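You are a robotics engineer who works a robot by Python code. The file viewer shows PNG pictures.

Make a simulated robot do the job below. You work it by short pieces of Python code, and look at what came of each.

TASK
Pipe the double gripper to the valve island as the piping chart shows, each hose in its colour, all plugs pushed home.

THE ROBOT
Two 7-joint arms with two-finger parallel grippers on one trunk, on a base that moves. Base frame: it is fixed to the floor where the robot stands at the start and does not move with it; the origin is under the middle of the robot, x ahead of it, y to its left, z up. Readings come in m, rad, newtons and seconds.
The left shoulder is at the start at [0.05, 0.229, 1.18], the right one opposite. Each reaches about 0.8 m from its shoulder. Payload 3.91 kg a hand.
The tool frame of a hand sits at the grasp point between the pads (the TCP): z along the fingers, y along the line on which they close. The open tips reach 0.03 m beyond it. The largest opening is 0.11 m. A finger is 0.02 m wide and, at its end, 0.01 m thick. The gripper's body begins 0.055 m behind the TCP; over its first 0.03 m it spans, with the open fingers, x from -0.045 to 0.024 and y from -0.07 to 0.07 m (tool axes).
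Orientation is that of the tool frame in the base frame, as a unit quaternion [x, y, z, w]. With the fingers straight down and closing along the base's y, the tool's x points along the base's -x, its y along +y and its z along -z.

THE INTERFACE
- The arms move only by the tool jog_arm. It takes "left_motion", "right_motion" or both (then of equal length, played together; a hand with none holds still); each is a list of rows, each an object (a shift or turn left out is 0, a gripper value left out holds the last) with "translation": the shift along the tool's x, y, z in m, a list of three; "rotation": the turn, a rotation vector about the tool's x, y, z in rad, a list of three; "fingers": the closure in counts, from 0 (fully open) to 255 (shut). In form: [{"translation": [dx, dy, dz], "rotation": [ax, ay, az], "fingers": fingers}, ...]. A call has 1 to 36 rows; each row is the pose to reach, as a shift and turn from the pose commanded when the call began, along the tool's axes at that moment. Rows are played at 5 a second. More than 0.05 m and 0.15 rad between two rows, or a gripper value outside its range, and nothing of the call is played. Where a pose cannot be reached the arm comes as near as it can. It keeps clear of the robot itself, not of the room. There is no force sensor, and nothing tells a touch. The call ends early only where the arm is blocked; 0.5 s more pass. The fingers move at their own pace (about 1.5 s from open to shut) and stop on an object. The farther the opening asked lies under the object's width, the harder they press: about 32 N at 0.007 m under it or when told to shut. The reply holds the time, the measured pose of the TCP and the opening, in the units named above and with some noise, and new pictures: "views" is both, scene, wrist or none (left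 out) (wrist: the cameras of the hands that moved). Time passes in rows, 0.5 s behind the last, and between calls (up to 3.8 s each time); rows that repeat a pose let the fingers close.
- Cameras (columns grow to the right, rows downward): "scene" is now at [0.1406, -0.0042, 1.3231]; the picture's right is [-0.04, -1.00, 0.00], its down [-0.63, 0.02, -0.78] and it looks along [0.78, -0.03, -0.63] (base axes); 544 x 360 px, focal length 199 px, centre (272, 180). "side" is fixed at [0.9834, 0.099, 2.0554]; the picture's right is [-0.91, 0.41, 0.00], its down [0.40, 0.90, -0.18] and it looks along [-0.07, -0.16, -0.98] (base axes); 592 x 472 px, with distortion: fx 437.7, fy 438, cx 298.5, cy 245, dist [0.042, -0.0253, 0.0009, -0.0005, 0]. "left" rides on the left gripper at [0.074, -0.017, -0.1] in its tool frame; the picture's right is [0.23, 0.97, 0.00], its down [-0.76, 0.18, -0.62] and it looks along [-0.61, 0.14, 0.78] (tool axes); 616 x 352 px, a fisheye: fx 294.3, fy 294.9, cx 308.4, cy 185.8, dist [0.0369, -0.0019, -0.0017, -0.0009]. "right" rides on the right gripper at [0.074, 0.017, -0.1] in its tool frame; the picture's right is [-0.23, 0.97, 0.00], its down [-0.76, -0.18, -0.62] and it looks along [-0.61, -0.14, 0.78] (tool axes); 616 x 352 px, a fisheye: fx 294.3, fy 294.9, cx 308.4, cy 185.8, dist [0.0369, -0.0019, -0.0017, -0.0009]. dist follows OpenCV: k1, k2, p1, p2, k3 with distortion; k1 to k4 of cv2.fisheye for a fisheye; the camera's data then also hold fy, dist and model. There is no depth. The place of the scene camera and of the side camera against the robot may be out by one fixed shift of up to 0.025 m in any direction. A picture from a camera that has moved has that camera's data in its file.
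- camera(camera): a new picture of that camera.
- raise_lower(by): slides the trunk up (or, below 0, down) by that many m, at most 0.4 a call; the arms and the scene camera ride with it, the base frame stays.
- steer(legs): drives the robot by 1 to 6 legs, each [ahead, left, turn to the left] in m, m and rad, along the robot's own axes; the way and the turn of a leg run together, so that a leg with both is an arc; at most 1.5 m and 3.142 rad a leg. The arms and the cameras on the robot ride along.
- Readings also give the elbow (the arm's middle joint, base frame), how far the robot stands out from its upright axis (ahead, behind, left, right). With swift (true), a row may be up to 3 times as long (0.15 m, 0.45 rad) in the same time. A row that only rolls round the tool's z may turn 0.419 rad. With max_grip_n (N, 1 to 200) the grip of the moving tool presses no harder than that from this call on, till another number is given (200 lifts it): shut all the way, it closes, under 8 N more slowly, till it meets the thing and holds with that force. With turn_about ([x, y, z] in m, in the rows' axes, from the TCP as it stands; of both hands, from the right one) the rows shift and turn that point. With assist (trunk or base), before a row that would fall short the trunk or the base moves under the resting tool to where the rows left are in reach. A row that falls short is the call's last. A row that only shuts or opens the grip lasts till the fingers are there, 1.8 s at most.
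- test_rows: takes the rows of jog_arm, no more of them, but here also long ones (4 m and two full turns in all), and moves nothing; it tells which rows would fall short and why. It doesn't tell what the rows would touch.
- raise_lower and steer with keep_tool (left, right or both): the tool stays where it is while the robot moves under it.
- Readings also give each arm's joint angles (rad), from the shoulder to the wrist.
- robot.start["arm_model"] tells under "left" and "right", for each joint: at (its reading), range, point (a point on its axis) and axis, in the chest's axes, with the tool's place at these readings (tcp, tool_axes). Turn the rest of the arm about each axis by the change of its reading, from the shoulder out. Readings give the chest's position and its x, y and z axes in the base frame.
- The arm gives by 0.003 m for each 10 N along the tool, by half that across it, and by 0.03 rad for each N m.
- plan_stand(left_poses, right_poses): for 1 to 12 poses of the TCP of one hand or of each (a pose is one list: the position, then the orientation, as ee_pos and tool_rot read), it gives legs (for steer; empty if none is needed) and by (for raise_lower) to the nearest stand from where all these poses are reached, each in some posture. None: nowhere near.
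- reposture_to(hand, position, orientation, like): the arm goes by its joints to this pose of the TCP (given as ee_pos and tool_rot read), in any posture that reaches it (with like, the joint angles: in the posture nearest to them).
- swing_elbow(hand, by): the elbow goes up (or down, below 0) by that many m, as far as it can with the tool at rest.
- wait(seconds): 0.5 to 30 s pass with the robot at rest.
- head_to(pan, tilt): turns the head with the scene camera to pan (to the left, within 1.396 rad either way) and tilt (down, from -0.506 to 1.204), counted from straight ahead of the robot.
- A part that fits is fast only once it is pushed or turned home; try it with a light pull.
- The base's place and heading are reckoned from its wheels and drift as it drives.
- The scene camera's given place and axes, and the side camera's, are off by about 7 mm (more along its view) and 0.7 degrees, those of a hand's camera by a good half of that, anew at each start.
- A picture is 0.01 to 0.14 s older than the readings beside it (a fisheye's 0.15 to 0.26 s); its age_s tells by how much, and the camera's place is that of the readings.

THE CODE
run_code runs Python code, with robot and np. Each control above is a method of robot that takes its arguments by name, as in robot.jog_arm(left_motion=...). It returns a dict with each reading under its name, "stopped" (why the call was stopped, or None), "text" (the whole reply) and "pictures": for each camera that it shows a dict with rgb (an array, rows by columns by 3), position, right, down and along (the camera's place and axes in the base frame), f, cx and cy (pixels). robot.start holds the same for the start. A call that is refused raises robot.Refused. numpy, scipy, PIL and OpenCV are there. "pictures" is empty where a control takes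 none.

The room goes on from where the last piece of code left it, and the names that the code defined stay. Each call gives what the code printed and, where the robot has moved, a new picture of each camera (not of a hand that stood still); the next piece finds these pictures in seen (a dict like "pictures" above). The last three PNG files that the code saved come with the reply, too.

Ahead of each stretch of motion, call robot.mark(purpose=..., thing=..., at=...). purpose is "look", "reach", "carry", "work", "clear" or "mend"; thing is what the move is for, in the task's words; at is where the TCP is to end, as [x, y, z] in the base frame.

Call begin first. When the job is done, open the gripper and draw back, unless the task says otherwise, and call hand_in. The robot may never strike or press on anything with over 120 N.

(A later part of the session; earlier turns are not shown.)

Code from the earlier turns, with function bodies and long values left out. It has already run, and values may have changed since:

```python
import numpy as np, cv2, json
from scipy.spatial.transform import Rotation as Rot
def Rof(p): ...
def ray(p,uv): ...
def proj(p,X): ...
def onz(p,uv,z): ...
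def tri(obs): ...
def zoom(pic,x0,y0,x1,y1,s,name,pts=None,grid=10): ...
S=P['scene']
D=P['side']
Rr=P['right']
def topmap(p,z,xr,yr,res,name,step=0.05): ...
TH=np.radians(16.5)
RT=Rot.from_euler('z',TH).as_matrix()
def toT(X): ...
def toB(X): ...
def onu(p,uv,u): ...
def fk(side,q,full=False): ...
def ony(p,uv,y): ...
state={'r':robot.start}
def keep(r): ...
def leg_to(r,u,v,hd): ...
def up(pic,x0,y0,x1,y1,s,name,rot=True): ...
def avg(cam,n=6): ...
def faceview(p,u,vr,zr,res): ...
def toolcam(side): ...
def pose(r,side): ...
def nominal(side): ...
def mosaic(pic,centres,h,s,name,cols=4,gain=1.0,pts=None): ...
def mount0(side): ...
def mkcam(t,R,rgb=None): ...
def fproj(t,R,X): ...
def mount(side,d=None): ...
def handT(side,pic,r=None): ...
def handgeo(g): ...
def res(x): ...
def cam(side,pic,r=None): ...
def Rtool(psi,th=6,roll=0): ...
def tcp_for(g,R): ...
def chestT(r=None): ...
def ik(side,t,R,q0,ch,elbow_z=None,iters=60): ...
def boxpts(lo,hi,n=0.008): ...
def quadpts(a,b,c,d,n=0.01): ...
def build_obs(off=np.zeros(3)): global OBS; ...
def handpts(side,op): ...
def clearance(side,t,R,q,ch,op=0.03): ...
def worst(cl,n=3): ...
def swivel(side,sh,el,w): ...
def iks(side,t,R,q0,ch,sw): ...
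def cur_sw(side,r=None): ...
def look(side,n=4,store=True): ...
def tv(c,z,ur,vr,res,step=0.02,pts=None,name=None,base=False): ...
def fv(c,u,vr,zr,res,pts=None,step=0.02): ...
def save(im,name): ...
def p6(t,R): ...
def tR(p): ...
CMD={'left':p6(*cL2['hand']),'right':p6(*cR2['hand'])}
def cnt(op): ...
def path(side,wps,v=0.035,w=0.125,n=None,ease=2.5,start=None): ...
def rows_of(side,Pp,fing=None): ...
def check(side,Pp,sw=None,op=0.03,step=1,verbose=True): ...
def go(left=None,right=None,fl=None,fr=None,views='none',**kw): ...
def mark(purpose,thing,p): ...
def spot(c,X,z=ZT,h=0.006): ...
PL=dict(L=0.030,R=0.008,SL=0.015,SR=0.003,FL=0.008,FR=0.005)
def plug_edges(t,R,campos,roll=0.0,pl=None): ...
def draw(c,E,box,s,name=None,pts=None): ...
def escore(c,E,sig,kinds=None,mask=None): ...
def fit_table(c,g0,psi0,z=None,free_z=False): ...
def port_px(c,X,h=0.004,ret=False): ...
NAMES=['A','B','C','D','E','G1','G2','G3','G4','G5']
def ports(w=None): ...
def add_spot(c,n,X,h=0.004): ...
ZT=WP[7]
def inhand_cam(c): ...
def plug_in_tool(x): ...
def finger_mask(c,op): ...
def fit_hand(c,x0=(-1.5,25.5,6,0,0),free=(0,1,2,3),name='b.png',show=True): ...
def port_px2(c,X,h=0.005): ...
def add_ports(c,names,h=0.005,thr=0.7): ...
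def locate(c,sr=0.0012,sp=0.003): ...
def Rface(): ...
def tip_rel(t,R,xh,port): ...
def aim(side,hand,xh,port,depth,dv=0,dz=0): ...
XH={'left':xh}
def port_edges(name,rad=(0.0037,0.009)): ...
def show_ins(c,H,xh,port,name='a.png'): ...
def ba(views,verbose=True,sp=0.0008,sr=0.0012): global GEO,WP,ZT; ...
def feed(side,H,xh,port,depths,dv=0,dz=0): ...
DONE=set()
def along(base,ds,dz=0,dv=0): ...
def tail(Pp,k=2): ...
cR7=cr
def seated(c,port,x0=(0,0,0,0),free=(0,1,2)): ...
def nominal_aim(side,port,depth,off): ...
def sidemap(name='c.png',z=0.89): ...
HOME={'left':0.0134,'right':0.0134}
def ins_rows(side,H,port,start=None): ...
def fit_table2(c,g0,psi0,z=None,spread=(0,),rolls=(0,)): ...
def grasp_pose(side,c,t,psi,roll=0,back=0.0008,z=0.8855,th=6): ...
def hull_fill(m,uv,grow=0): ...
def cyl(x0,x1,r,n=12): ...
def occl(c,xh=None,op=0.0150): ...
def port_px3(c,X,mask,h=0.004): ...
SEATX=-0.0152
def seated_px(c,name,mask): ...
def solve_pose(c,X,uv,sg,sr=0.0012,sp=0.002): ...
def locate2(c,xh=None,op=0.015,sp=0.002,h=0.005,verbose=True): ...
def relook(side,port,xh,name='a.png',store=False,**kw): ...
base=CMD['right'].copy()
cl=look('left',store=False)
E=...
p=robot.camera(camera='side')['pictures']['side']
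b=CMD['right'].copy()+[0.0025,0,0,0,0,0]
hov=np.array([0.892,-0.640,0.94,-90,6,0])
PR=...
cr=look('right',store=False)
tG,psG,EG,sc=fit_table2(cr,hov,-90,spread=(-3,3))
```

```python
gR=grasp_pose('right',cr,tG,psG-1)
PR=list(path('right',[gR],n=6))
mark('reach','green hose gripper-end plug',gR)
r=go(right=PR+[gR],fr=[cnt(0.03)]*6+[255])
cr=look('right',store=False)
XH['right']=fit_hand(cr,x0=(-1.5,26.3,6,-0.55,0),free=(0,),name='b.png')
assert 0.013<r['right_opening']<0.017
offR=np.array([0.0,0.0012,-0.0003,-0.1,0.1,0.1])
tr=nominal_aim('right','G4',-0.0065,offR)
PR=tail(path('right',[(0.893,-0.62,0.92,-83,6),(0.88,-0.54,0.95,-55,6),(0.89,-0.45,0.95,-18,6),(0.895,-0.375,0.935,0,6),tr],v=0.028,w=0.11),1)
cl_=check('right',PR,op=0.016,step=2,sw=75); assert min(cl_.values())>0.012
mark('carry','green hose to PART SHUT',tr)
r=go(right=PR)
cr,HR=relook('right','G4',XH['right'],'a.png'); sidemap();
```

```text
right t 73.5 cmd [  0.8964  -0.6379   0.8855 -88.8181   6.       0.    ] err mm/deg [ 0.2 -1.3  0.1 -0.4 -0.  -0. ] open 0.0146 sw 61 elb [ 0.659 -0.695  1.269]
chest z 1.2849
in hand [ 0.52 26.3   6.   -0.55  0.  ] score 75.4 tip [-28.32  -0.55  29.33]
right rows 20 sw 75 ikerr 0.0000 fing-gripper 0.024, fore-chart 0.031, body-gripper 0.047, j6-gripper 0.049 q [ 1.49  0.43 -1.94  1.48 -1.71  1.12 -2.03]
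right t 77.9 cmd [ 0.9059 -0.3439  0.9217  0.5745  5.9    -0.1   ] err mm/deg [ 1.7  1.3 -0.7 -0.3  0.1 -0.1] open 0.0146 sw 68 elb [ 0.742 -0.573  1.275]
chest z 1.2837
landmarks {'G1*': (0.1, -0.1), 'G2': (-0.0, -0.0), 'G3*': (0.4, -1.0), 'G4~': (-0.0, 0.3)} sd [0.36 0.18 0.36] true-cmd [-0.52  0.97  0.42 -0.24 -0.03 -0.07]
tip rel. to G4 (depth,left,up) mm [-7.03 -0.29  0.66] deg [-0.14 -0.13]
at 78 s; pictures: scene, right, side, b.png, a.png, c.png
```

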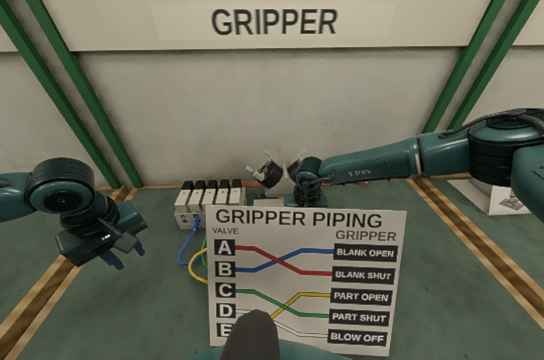

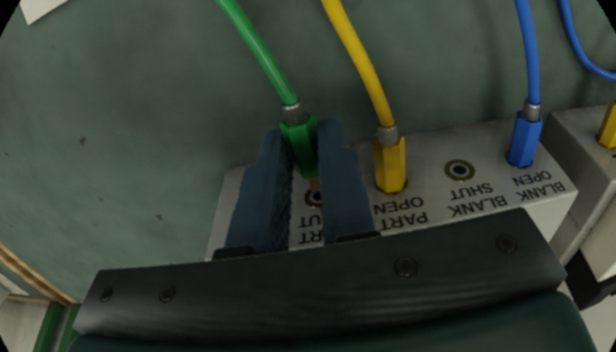

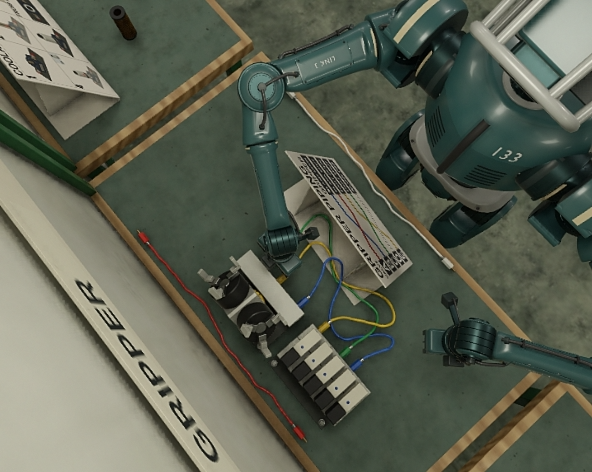

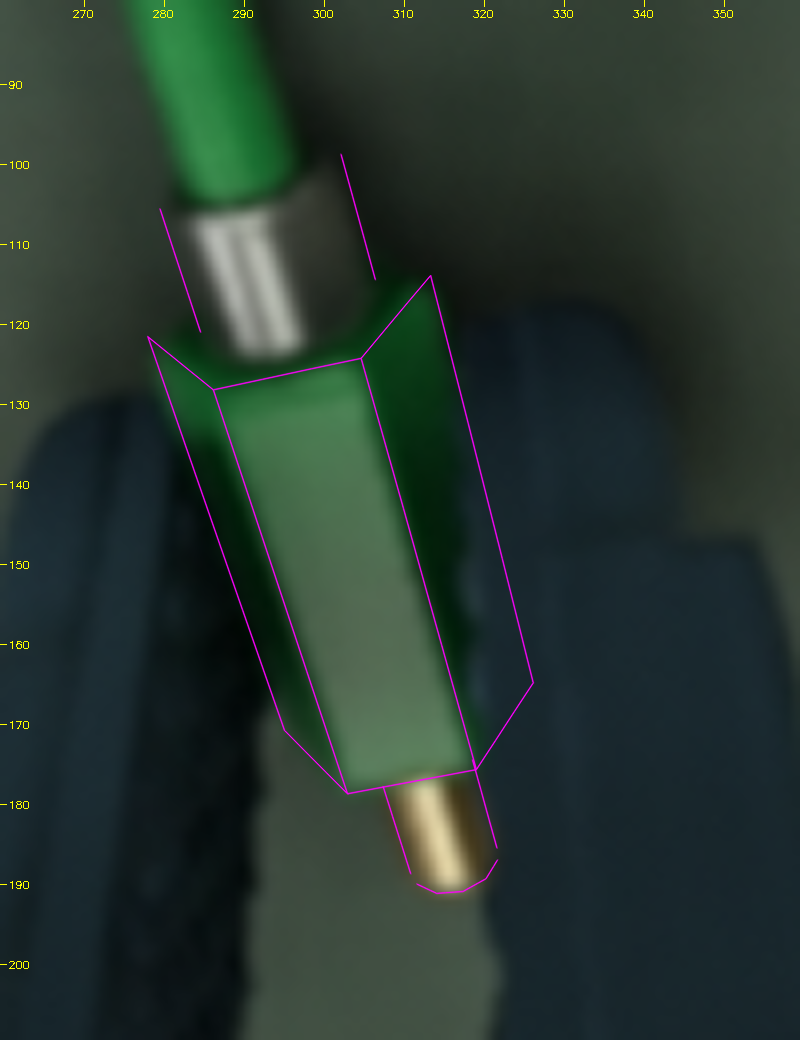

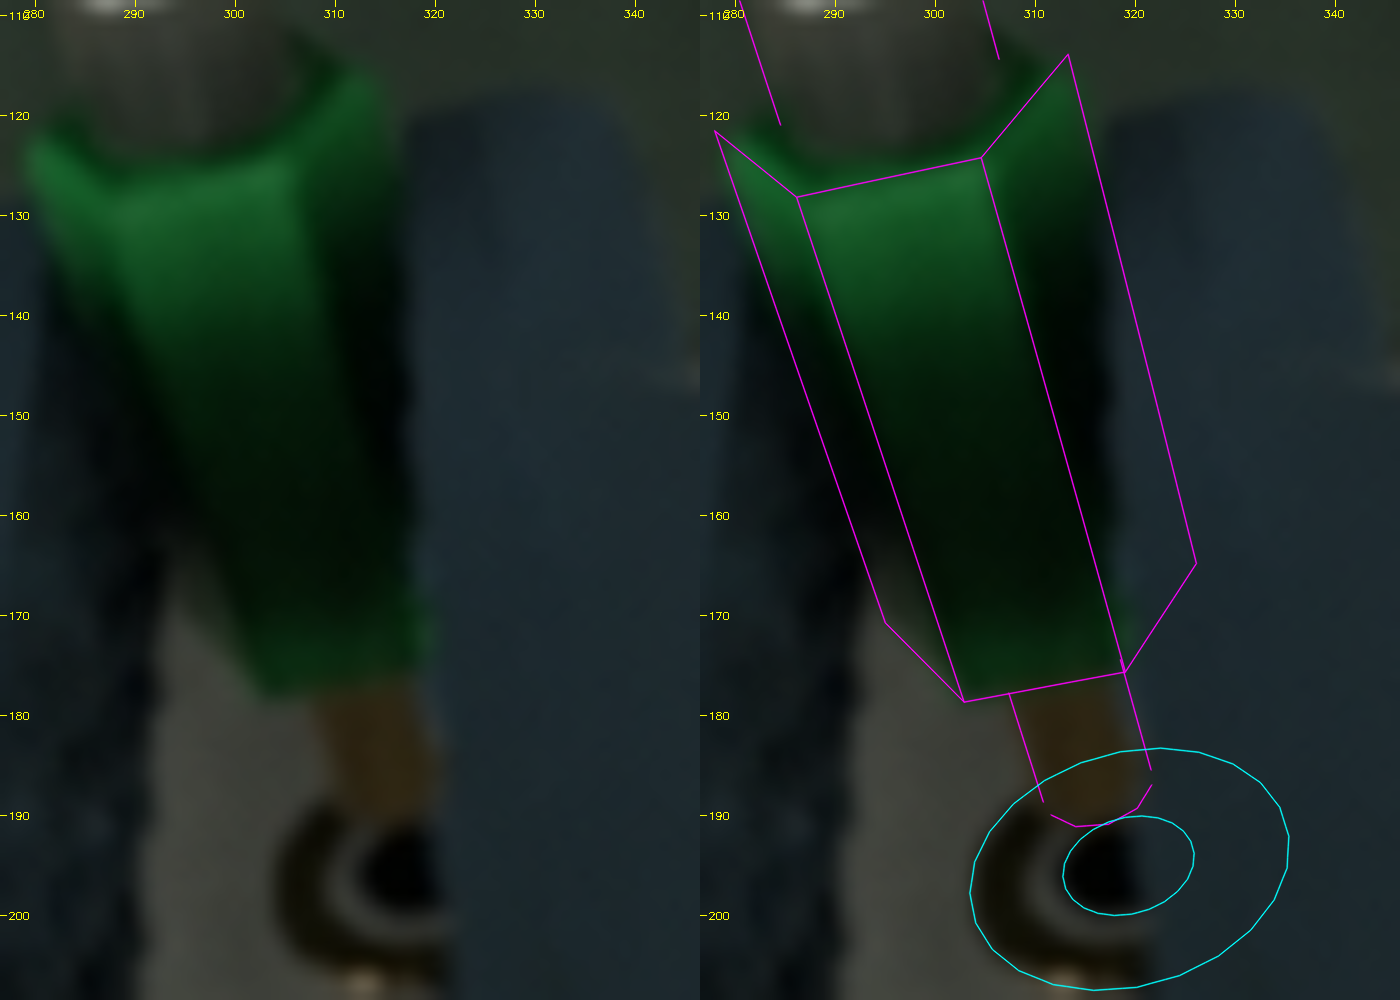

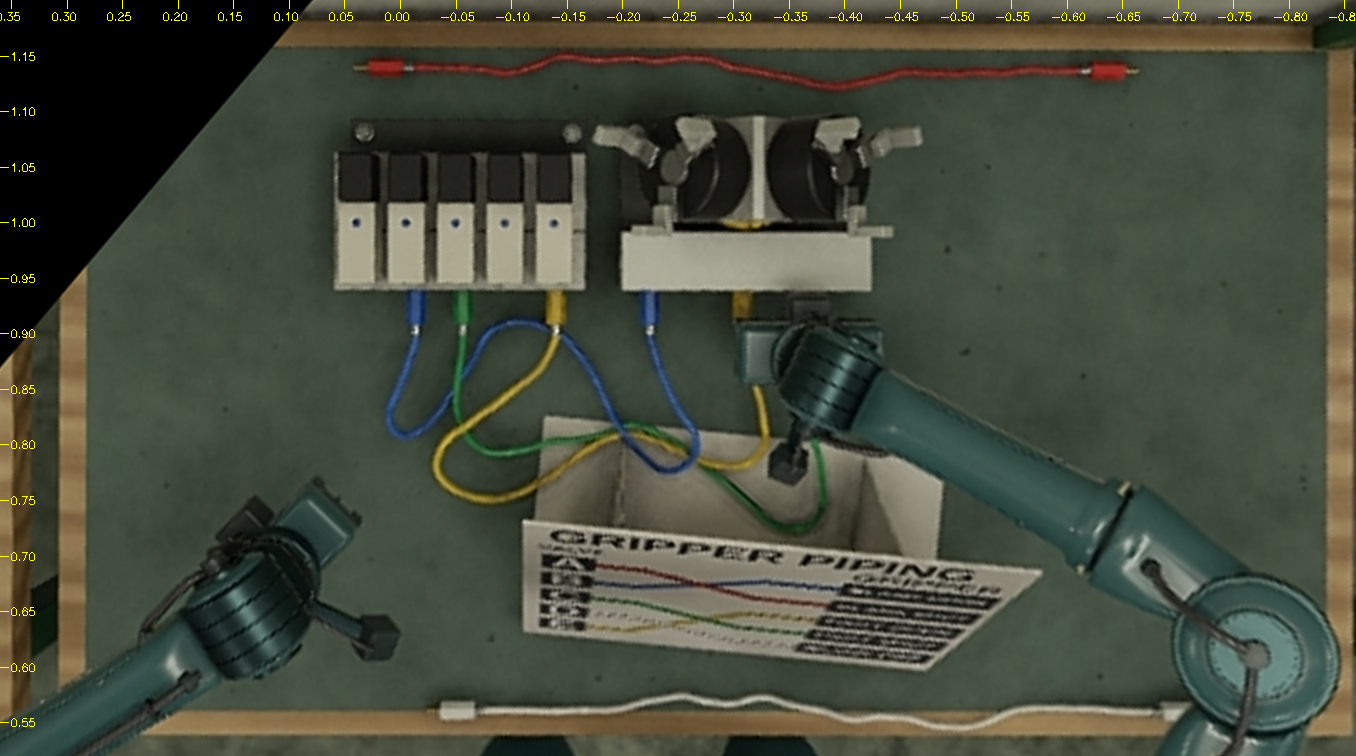

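```python
def ins_rows(side,H,port,start=None):
    xh=XH[side]; d0=tip_rel(*H,xh,port)[0][0] if start is None else start; h=HOME[side]
    ds=[d0+0.0008]+list(np.linspace(d0+0.003,h+0.004,max(3,int(round((h-d0)/0.0029))+1)))+[h+0.006,h+0.0068,h+0.0068,h+0.002,h-0.0018,h-0.0022,h-0.0022]
    return feed(side,H,xh,port,ds)
mark('work','green plug into PART SHUT',aim('right',HR,XH['right'],'G4',0.0134))
r=go(right=ins_rows('right',HR,'G4'))
cr,HR=relook('right','G4',XH['right'],'a.png')
```

```text
right t 81.2 cmd [ 0.9241 -0.3435  0.921   0.7112  6.0342  0.067 ] err mm/deg [ 4.1  0.1 -1.3  0.2  0.3  0.2] open 0.0146 sw 69 elb [ 0.745 -0.561  1.272]
chest z 1.2836
landmarks {'G1*': (0.2, -0.0), 'G2': (-0.0, -0.0), 'G3*': (0.7, 0.3), 'G5~': (-0.1, 0.0)} sd [0.22 0.15 0.24] true-cmd [2.1  0.68 0.21 0.08 0.31 0.14]
tip rel. to G4 (depth,left,up) mm [13.82 -0.16 -0.04] deg [0.32 0.34]
at 81 s; pictures: scene, right, side, a.png
```

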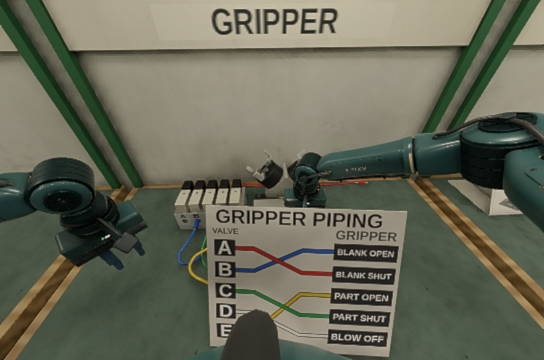

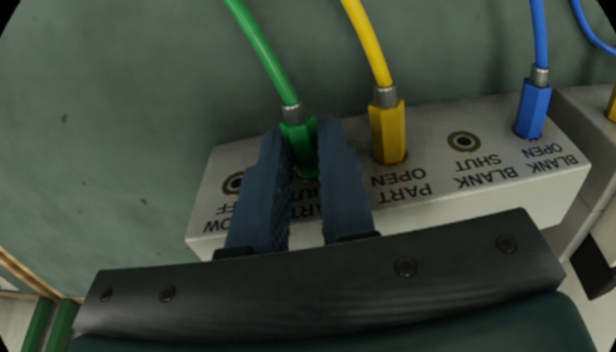

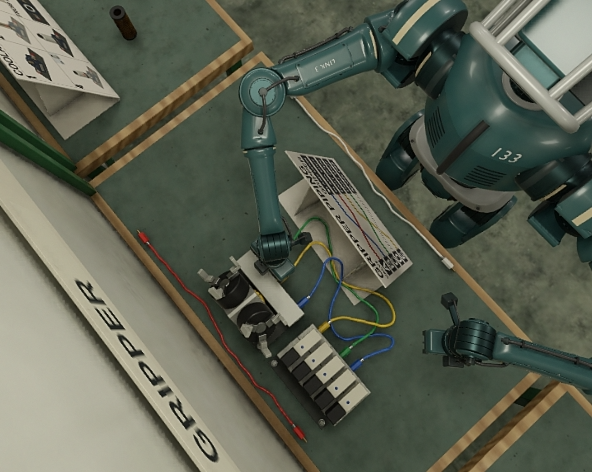

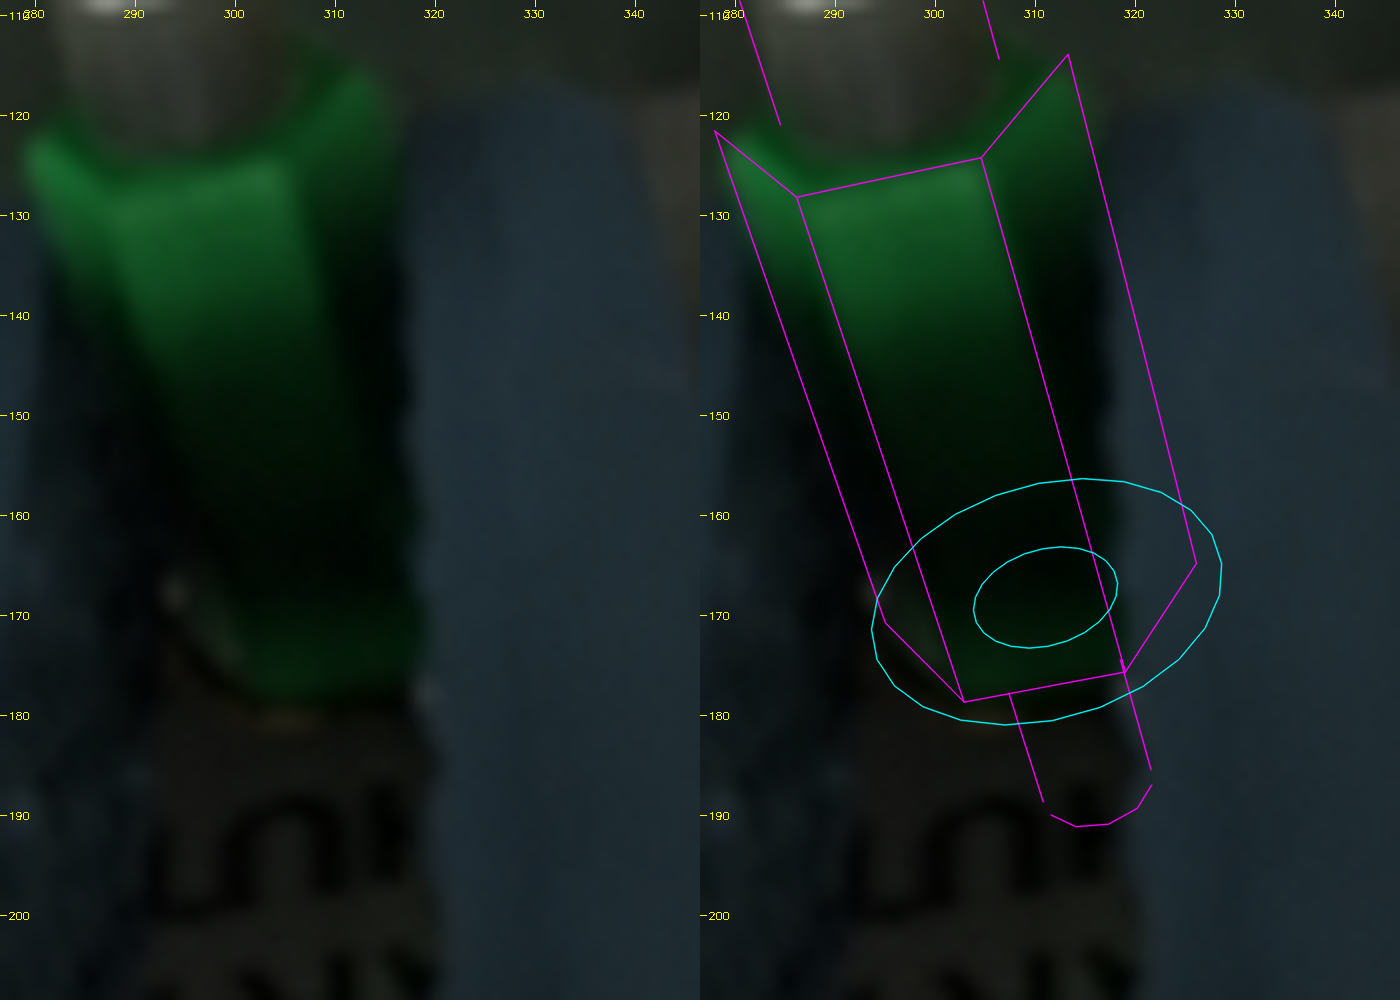

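```python
DONE.add('G4')
Da=dict(D); Db=dict(D); Db['position']=D['position']-toB([0.0606,0.0,0.007])
for n,a,b in [('boltR',(429.5,126),(412,140.4)),('boltL',(495.1,192.6),(477.6,207.3)),('hipL rear',(529.5,183),(513.2,197)),('ridge bot',(459.8,154.2),(438.9,172)),('ridge top',(511.7,101),(486.7,121)),('thigh line L',(466,215),(451.5,227.5))]:
    X,e=tri([(Da,a),(Db,b)]); print(n,toT(X)-[0.3354,-0.237,0],e)
for z in (0.6,0.7,0.8,0.9): print(z,[np.round(toT(onz(D,uv,z))-[0.3354,-0.237,0],3) for uv in [(439,226),(478,231),(500,212),(527,190)]])
# wall: sign on the wall, from scene and side
s=robot.camera(camera='scene')['pictures']['scene']; sd=robot.camera(camera='side')['pictures']['side']
zoom(cR7,480,0,616,260,5,'a.png',grid=20)
zoom(sd,0,120,200,330,6,'b.png',grid=20)
zoom(s,90,0,470,200,4,'c.png',grid=20)
```

```text
boltR [ 0.0848 -0.1019  1.059 ] [array([0.1, 0.1]), array([-0.1, -0.1])]
boltL [0.073  0.1198 1.0387] [array([-0.2, -0.2]), array([0.2, 0.2])]
hipL rear [-0.0341  0.1608  0.994 ] [array([-0.2, -0.2]), array([0.2, 0.2])]
ridge bot [0.1711 0.0064 1.2226] [array([0., 0.]), array([-0., -0.])]
ridge top [0.1293 0.0034 1.3792] [array([-0.2, -0.3]), array([0.2, 0.3])]
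thigh line L [0.0597 0.1285 0.8133] [array([-0.1, -0.1]), array([0.1, 0.1])]
0.6 [array([0.057, 0.11 , 0.6  ]), array([-0.031,  0.208,  0.6  ]), array([-0.134,  0.209,  0.6  ]), array([-0.258,  0.214,  0.6  ])]
0.7 [array([0.096, 0.106, 0.7  ]), array([0.015, 0.197, 0.7  ]), array([-0.081,  0.199,  0.7  ]), array([-0.197,  0.203,  0.7  ])]
0.8 [array([0.136, 0.102, 0.8  ]), array([0.061, 0.187, 0.8  ]), array([-0.028,  0.188,  0.8  ]), array([-0.135,  0.192,  0.8  ])]
0.9 [array([0.176, 0.098, 0.9  ]), array([0.107, 0.176, 0.9  ]), array([0.025, 0.177, 0.9  ]), array([-0.074,  0.181,  0.9  ])]
at 81 s; pictures: a.png, b.png, c.png
```

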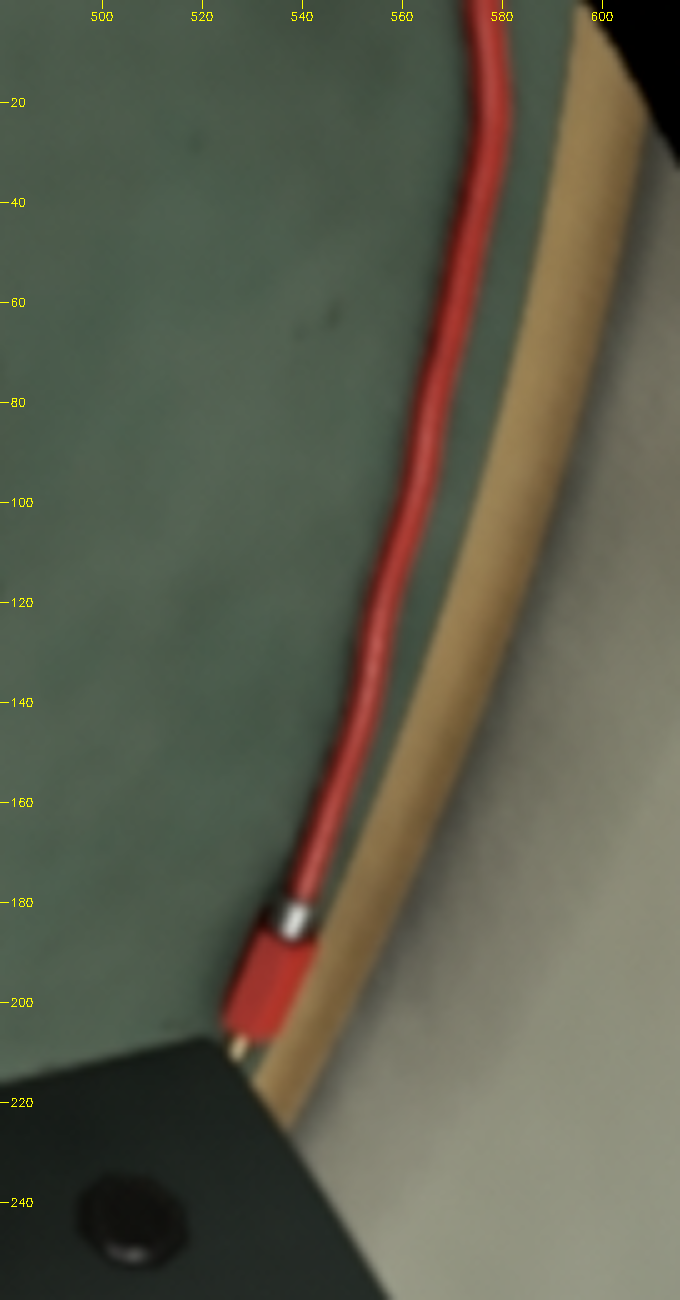

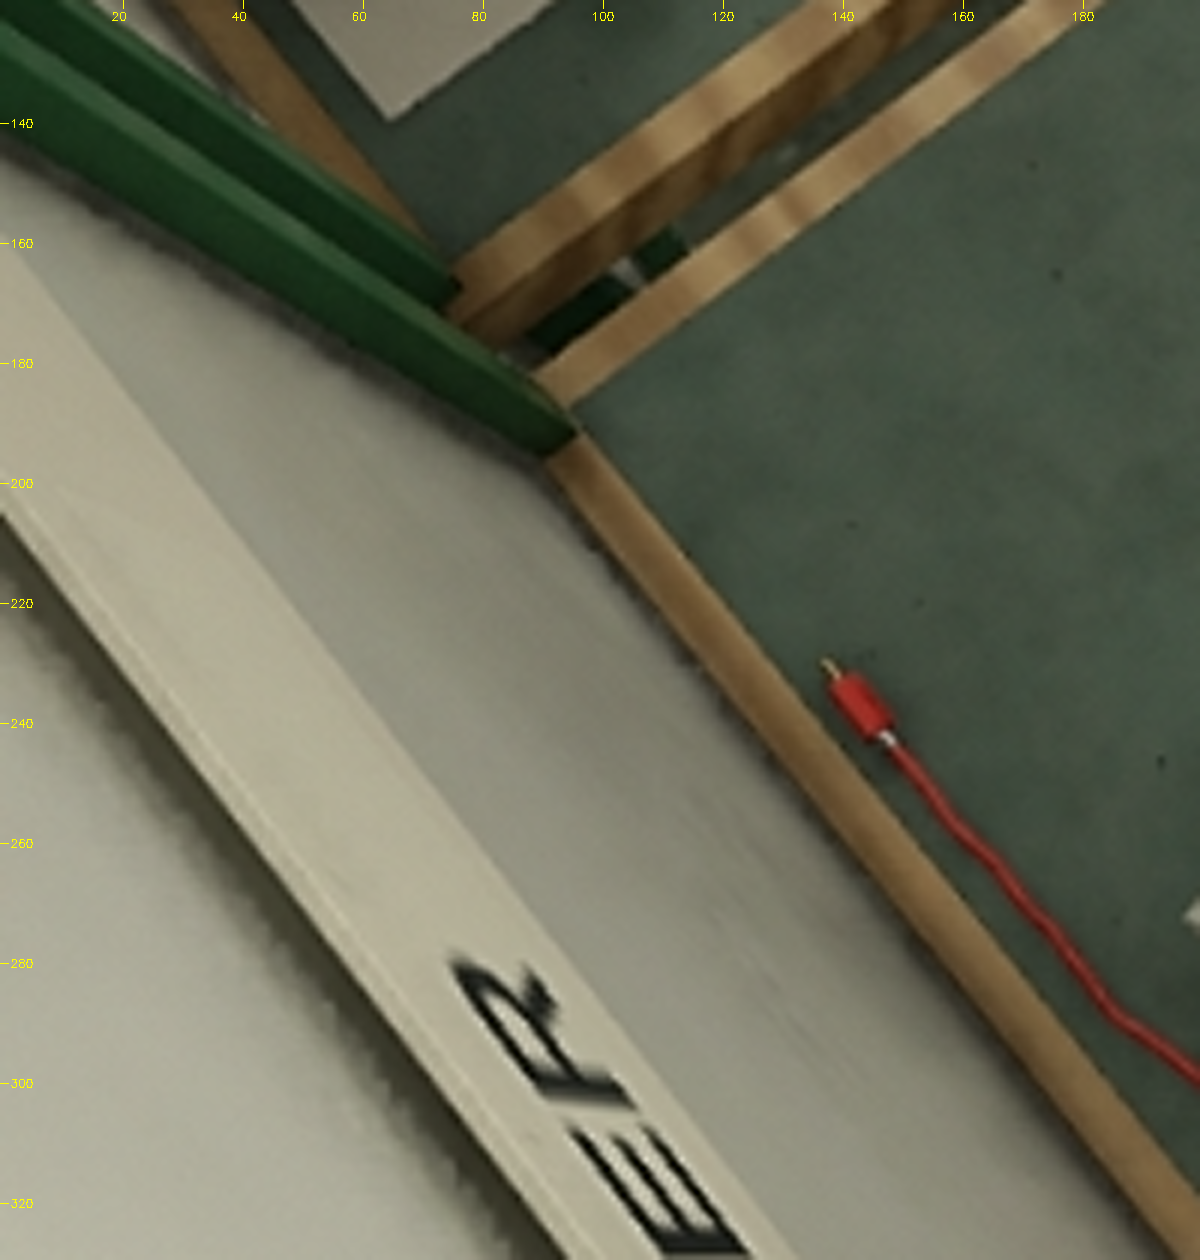

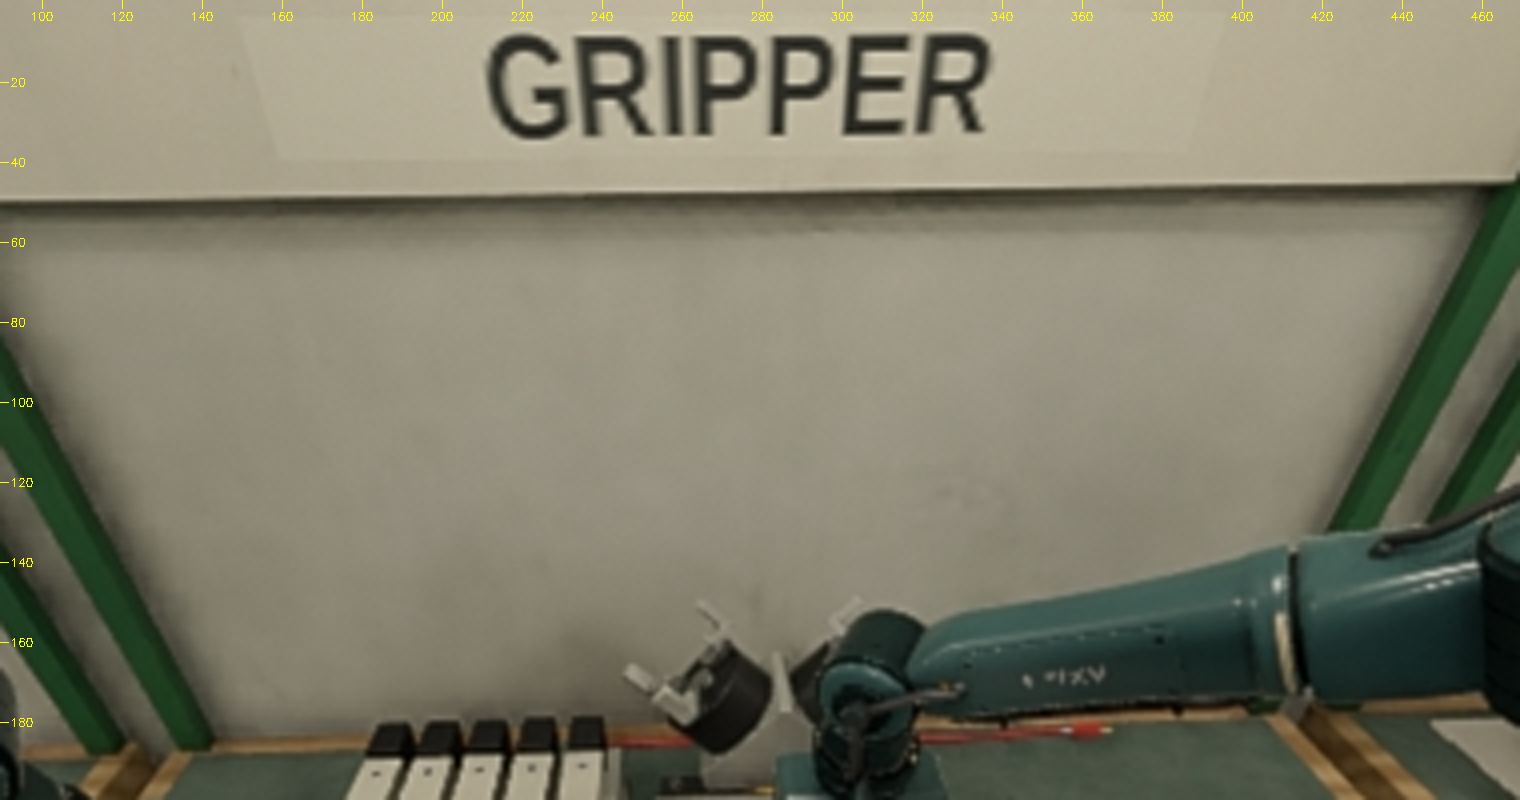

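```python
zoom(S,0,230,180,320,7,'a.png',grid=10)
zoom(S,330,160,480,250,8,'b.png',grid=10)
zoom(Rr,0,180,200,352,5,'c.png',grid=20)
```

```text
at 81 s; pictures: a.png, b.png, c.png
```

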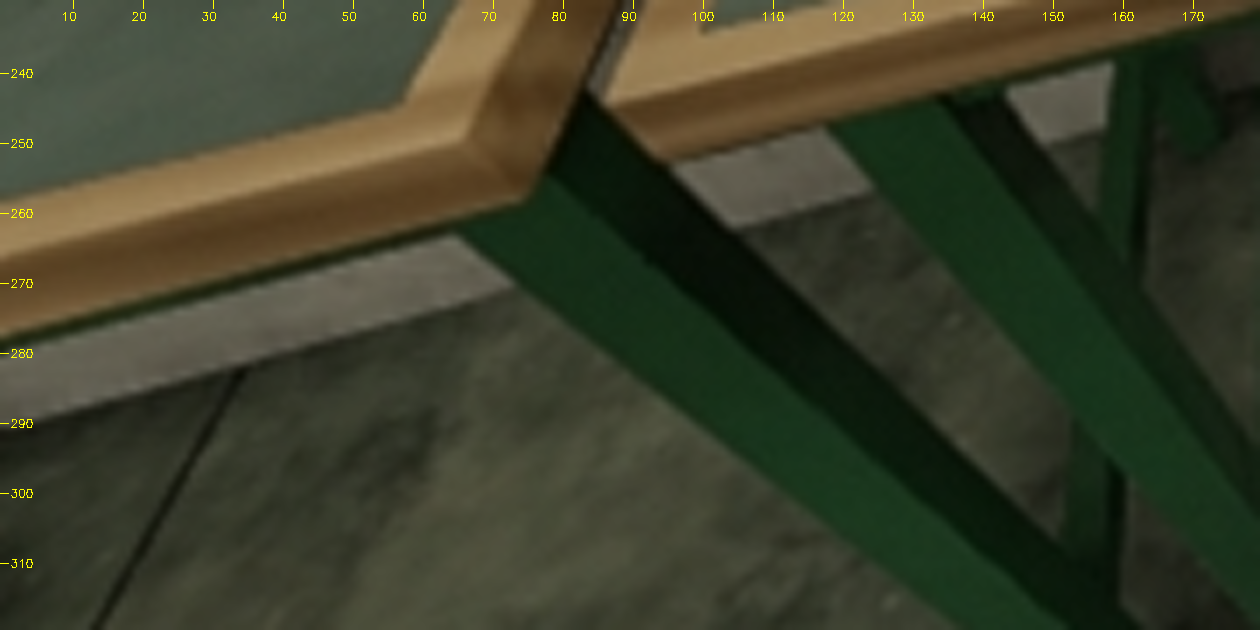

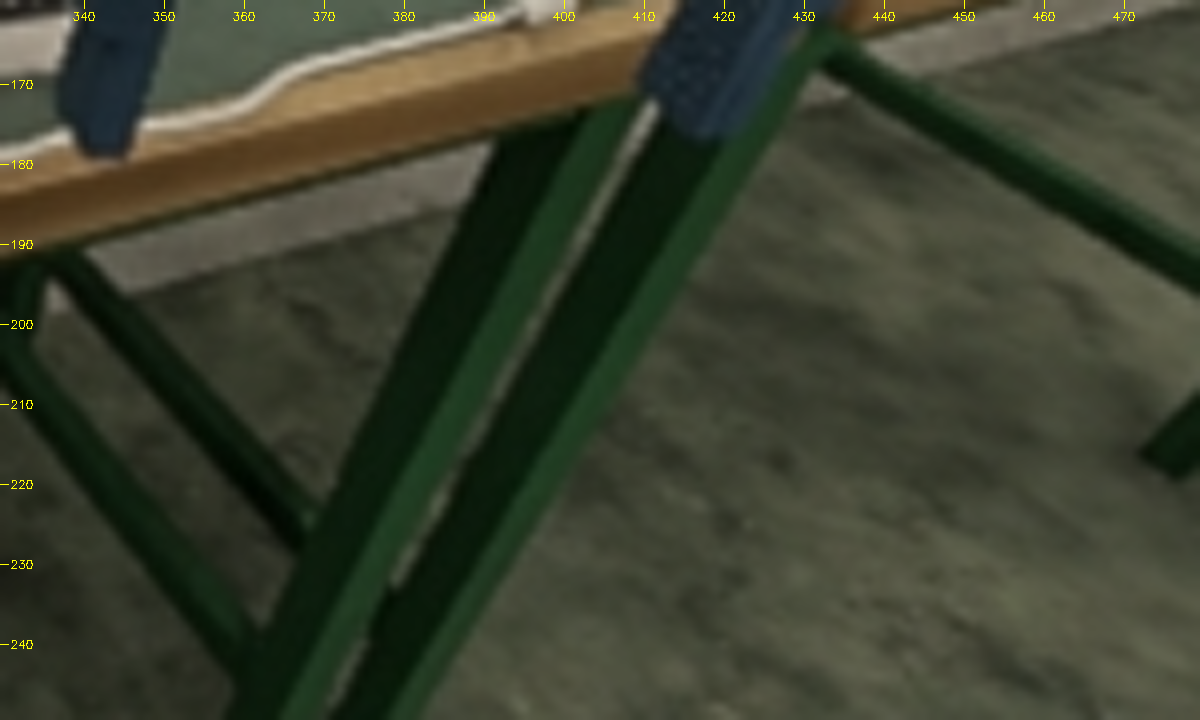

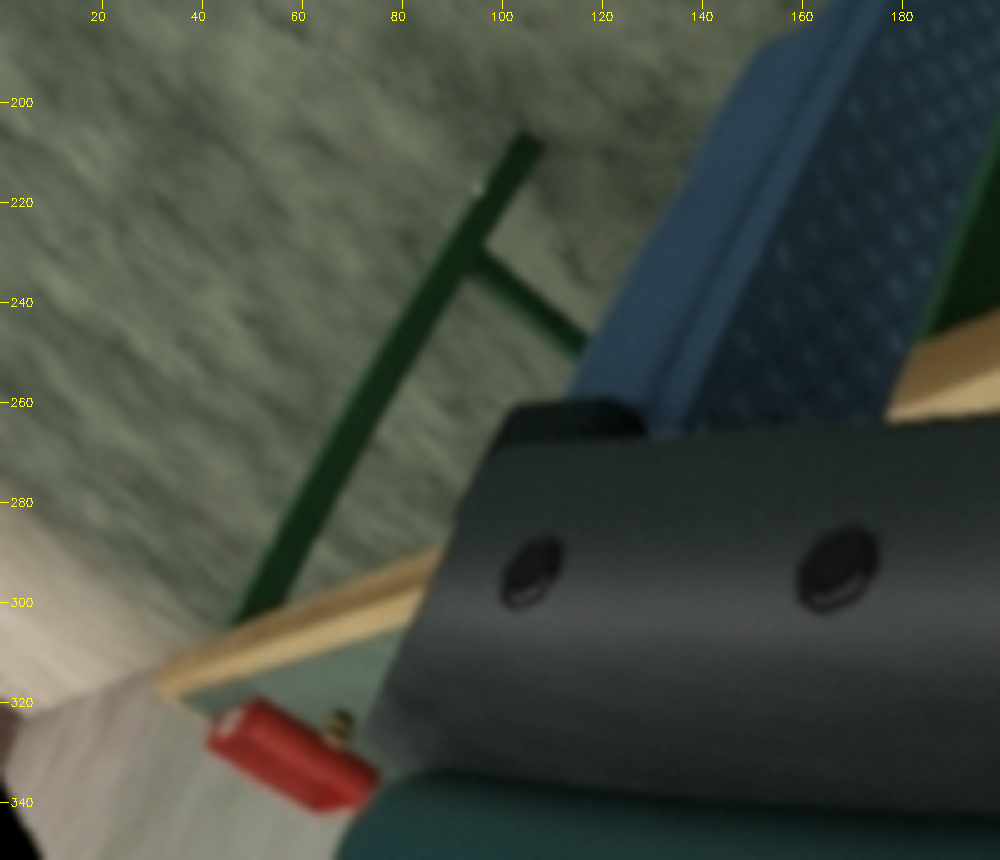

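```python
for n,uv in [('wall',(1,291)),('wall',(71,270.8)),('wall',(106,261.8)),('wall',(157,248.3)),('wall',(346,196.3)),('wall',(385,185.6)),('wall',(450,167.5)),('rear leg foot',(171,251.5)),('front leg foot',(190,330))]:
    print(n,toT(onz(S,uv,0.0)))
print('back edge',[onz(cR7,uv,ZT) for uv in [(607,25),(592,95),(570,160),(540,222)]],'red R',fit_table2(cR7,onz(cR7,(533,196),0.886),-90)[:2])
print('board',[toT(tri([(s,a),(sd,b)])[0]) for a,b in [((336,32),(75,279))]])
for uv in [(141.5,236),(299.5,433.5),(291,93),(447.5,263.5)]: print(toT(onz(sd,uv,0.886)))
def chest_at(u,v,hd,z=1.284): return np.array([u,v,z]),Rot.from_euler('z',hd,degrees=True).as_matrix()
for u in (0.396,0.35,0.32,0.30):
    ch=chest_at(u,-0.237,0.7)
    for side,g,psi in [('left',(0.563,-0.054,0.8855),90),('right',(0.566,-0.697,0.8855),-90),('left',(0.563,-0.054,1.24),90),('right',(0.566,-0.69,1.24),-90)]:
        R=Rtool(psi);t=tcp_for(g,R); q=state['r'][side+'_joint angles']
        q,e=iks(side,t,R,q,ch,85 if side=='left' else 70); print(u,side,g,'%.4f'%e,np.round(q,2),'sw %.0f'%np.degrees(swivel(side,*fk(side,q,True)[2][[1,3,5]])))
```

```text
wall [1.1764 1.394  0.    ]
wall [1.19   1.0334 0.    ]
wall [1.1883 0.8281 0.    ]
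wall [1.189  0.5005 0.    ]
wall [ 1.2155 -1.1589  0.    ]
wall [ 1.2227 -1.6298  0.    ]
wall [ 1.2407 -2.5698  0.    ]
rear leg foot [1.1277 0.4007 0.    ]
front leg foot [0.5871 0.2767 0.    ]
back edge [array([ 1.1759, -0.45  ,  0.8792]), array([ 1.1789, -0.5164,  0.8792]), array([ 1.1819, -0.595 ,  0.8792]), array([ 1.1822, -0.7012,  0.8792])] red R (array([ 1.1418, -0.6279,  0.8861]), np.float64(-94.73862970324524))
board [array([ 1.1796, -0.4379,  1.4023])]
[ 1.1383 -0.6435  0.886 ]
[1.1408 0.0176 0.886 ]
[ 0.5572 -0.7003  0.886 ]
[ 0.5603 -0.0489  0.886 ]
0.396 left (0.563, -0.054, 0.8855) 0.0029 [ 0.34  0.89 -1.32  2.5   0.51 -1.77  3.  ] sw 124
0.396 right (0.566, -0.697, 0.8855) 0.0000 [ 1.66  2.06 -2.38  2.24 -2.22  1.09 -1.16] sw 70
0.396 left (0.563, -0.054, 1.24) 0.0073 [ 2.8   0.87 -1.85  2.51  2.58 -1.54  3.  ] sw 55
0.396 right (0.566, -0.69, 1.24) 0.1397 [ 2.97  1.47 -2.39  2.35 -1.14  2.01 -0.68] sw 99
0.35 left (0.563, -0.054, 0.8855) 0.0020 [ 0.56  0.88 -1.39  2.4   0.68 -1.7   3.  ] sw 113
0.35 right (0.566, -0.697, 0.8855) 0.0000 [ 1.7   1.88 -2.38  2.16 -2.14  1.09 -1.08] sw 70
0.35 left (0.563, -0.054, 1.24) 0.0015 [ 2.59  0.88 -1.8   2.44  2.41 -1.6   3.  ] sw 65
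0.35 right (0.566, -0.69, 1.24) 0.1063 [ 2.97  1.47 -2.46  2.15 -1.27  2.01 -0.89] sw 100
0.32 left (0.563, -0.054, 0.8855) 0.0016 [ 0.73  0.87 -1.48  2.33  0.79 -1.63  3.  ] sw 107
0.32 right (0.566, -0.697, 0.8855) 0.0000 [ 1.76  1.77 -2.42  2.1  -2.08  1.08 -1.05] sw 70
0.32 left (0.563, -0.054, 1.24) 0.0010 [ 2.42  0.88 -1.71  2.36  2.3  -1.67  3.  ] sw 72
0.32 right (0.566, -0.69, 1.24) 0.0000 [ 0.67  2.29 -0.45  2.14 -1.04  1.57 -1.39] sw 70
0.3 left (0.563, -0.054, 0.8855) 0.0013 [ 0.85  0.86 -1.56  2.28  0.85 -1.58  3.  ] sw 102
0.3 right (0.566, -0.697, 0.8855) 0.0000 [ 1.85  1.71 -2.49  2.05 -2.05  1.08 -1.04] sw 70
0.3 left (0.563, -0.054, 1.24) 0.0006 [ 2.29  0.87 -1.63  2.31  2.24 -1.73  3.  ] sw 77
0.3 right (0.566, -0.69, 1.24) 0.0643 [ 2.97  1.46 -2.49  2.02 -1.34  2.01 -1.04] sw 100
at 81 s; pictures: none, as the robot has not moved
```

```python
dB=np.array([-0.085,-0.055,0,0,0,0])
hl=np.array([0.563,-0.053,0.95,82,6,0]); hr=np.array([0.562,-0.696,0.95,-90,6,0])
b=CMD['right'].copy()+[0.0025,0,0,0,0,0]
PR=[b]*3+list(path('right',[b+[-0.004,0,0.03,0,0,0],(0.905,-0.44,0.99,-22,6),(0.85,-0.58,1.0,-60,6),hr-dB],start=b,v=0.04))
PLf=path('left',[hl-dB],n=14)
check('right',np.array(PR),op=0.03,step=2,sw=72); check('left',PLf,op=0.03,step=3)
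tr_=robot.test_rows(left_motion=rows_of('left',np.array(list(PLf)+[PLf[-1]]*(len(PR)-len(PLf)))),right_motion=rows_of('right',PR))['text']; print(tr_)
ch=chest_at(0.311,-0.292,0.7)
for side,p in [('left',(0.563,-0.054,0.8855,84,6,0)),('left',(0.69,-0.054,1.23,84,6,0)),('right',(0.566,-0.697,0.8855,-90,6,0)),('right',(0.62,-0.697,1.1,-90,6,0)),('right',(0.69,-0.697,1.23,-90,6,0))]:
    t,R=tR(p); q,e=iks(side,t,R,state['r'][side+'_joint angles'],ch,85 if side=='left' else 80); print(side,p,'%.4f'%e,np.round(q,2))
```

```text
right rows 21 sw 72 ikerr 0.0000 fing-gripper 0.003, body-gripper 0.026, j6-gripper 0.029, wrist-gripper 0.030 q [ 1.08  1.72 -1.62  2.34 -2.    1.21 -0.84]
left rows 14 sw 86 ikerr 0.0000 cam-chart 0.061, body-chart 0.081, wrist-chart 0.095, fing-chart 0.100 q [ 1.25  1.14 -1.81  2.49  1.03 -1.47  2.84]
every row is in reach
left (0.563, -0.054, 0.8855, 84, 6, 0) 0.0000 [ 1.1   1.06 -1.86  2.34  0.86 -1.37  2.89]
left (0.69, -0.054, 1.23, 84, 6, 0) 0.0000 [ 2.11  0.92 -1.68  1.99  1.94 -1.82  2.53]
right (0.566, -0.697, 0.8855, -90, 6, 0) 0.0005 [ 1.84  1.61 -2.57  2.2  -2.14  1.08 -0.78]
right (0.62, -0.697, 1.1, -90, 6, 0) 0.0000 [ 0.4   1.79 -0.4   2.25 -1.49  1.51 -0.97]
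right (0.69, -0.697, 1.23, -90, 6, 0) 0.0000 [ 2.84  1.18 -2.57  1.87 -1.23  1.74 -1.08]
at 81 s; pictures: scene, side
```

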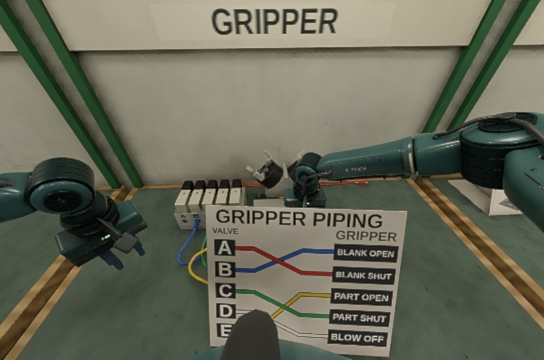

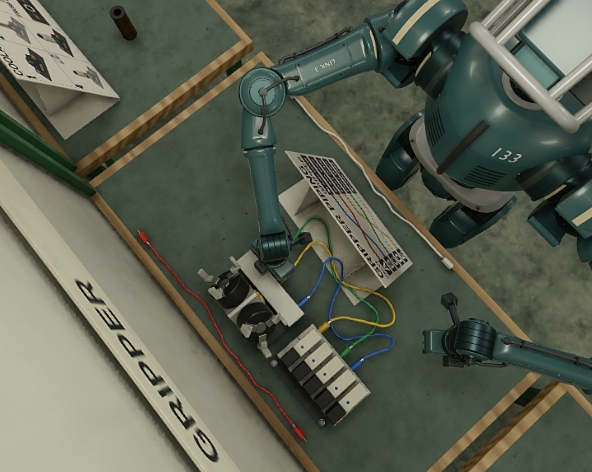

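```python
mark('reach','white hose, both plugs',hl)
r=go(left=PLf,right=PR,fr=cnt(0.030))
print(r['left_joint angles'],r['right_joint angles'])
def meas(side,r=None):
    r=r or state['r']; t,R=pose(r,side); return p6(toT(t),RT.T@R)
def drive(legs,**kw):
    r=keep(robot.steer(legs=legs,**kw)); print('t',r['t'],r['stopped'],'chest',chestT()[0],'hd %.2f'%np.degrees(r['robot x, y, heading'][2]-TH))
    return r
def resync(sides=('left','right')):
    out={}
    for s in sides:
        c=look(s,store=False); out[s]=c; CMD[s]=p6(*c['hand']); print(s,np.round(CMD[s],4))
    return out
r=drive([leg_to(r,0.311,-0.292,np.radians(0.5))])
V=resync()
cl,cr=V['left'],V['right']
tWL,psWL,EL,sc=fit_table2(cl,(0.562,-0.052),90,spread=(0,)); print(tWL,psWL,sc)
tWR,psWR,ER,sc=fit_table2(cr,(0.562,-0.696),-90,spread=(0,)); print(tWR,psWR,sc)
save(np.hstack([draw(cl,EL,(220,20,400,200),4),draw(cr,ER,(220,20,400,200),4)]),'a.png'); sidemap();
```

```text
left t 85.8 cmd [ 0.648  0.002  0.95  82.     6.     0.   ] err mm/deg [-1.8  1.   0.1 -0.   0.   0. ] open 0.0308 sw 86 elb [0.58  0.268 1.232]
right t 85.8 cmd [  0.647  -0.641   0.95  -90.      6.      0.   ] err mm/deg [ 0.1  0.2 -2.1  0.2 -0.1  0.3] open 0.0306 sw 79 elb [ 0.41  -0.776  1.267]
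chest z 1.2852
[1.234, 1.14, -1.796, 2.484, 1.023, -1.47, 2.836] [1.726, 1.763, -2.22, 2.328, -2.035, 1.3, -0.897]
t 87.3 None chest [ 0.3057 -0.2949  1.2845] hd 0.75
left [ 0.5573 -0.0517  0.9504 81.8424  6.0489 -0.0369]
right [  0.5555  -0.6971   0.9483 -89.9487   5.9375   0.2163]
[ 0.5621 -0.0587  0.8861] 89.49514342613821 156.94099221493224
[ 0.5666 -0.7009  0.8861] -88.66319255674841 138.4153007781631
at 87 s; pictures: scene, right, left, side, a.png, c.png
```

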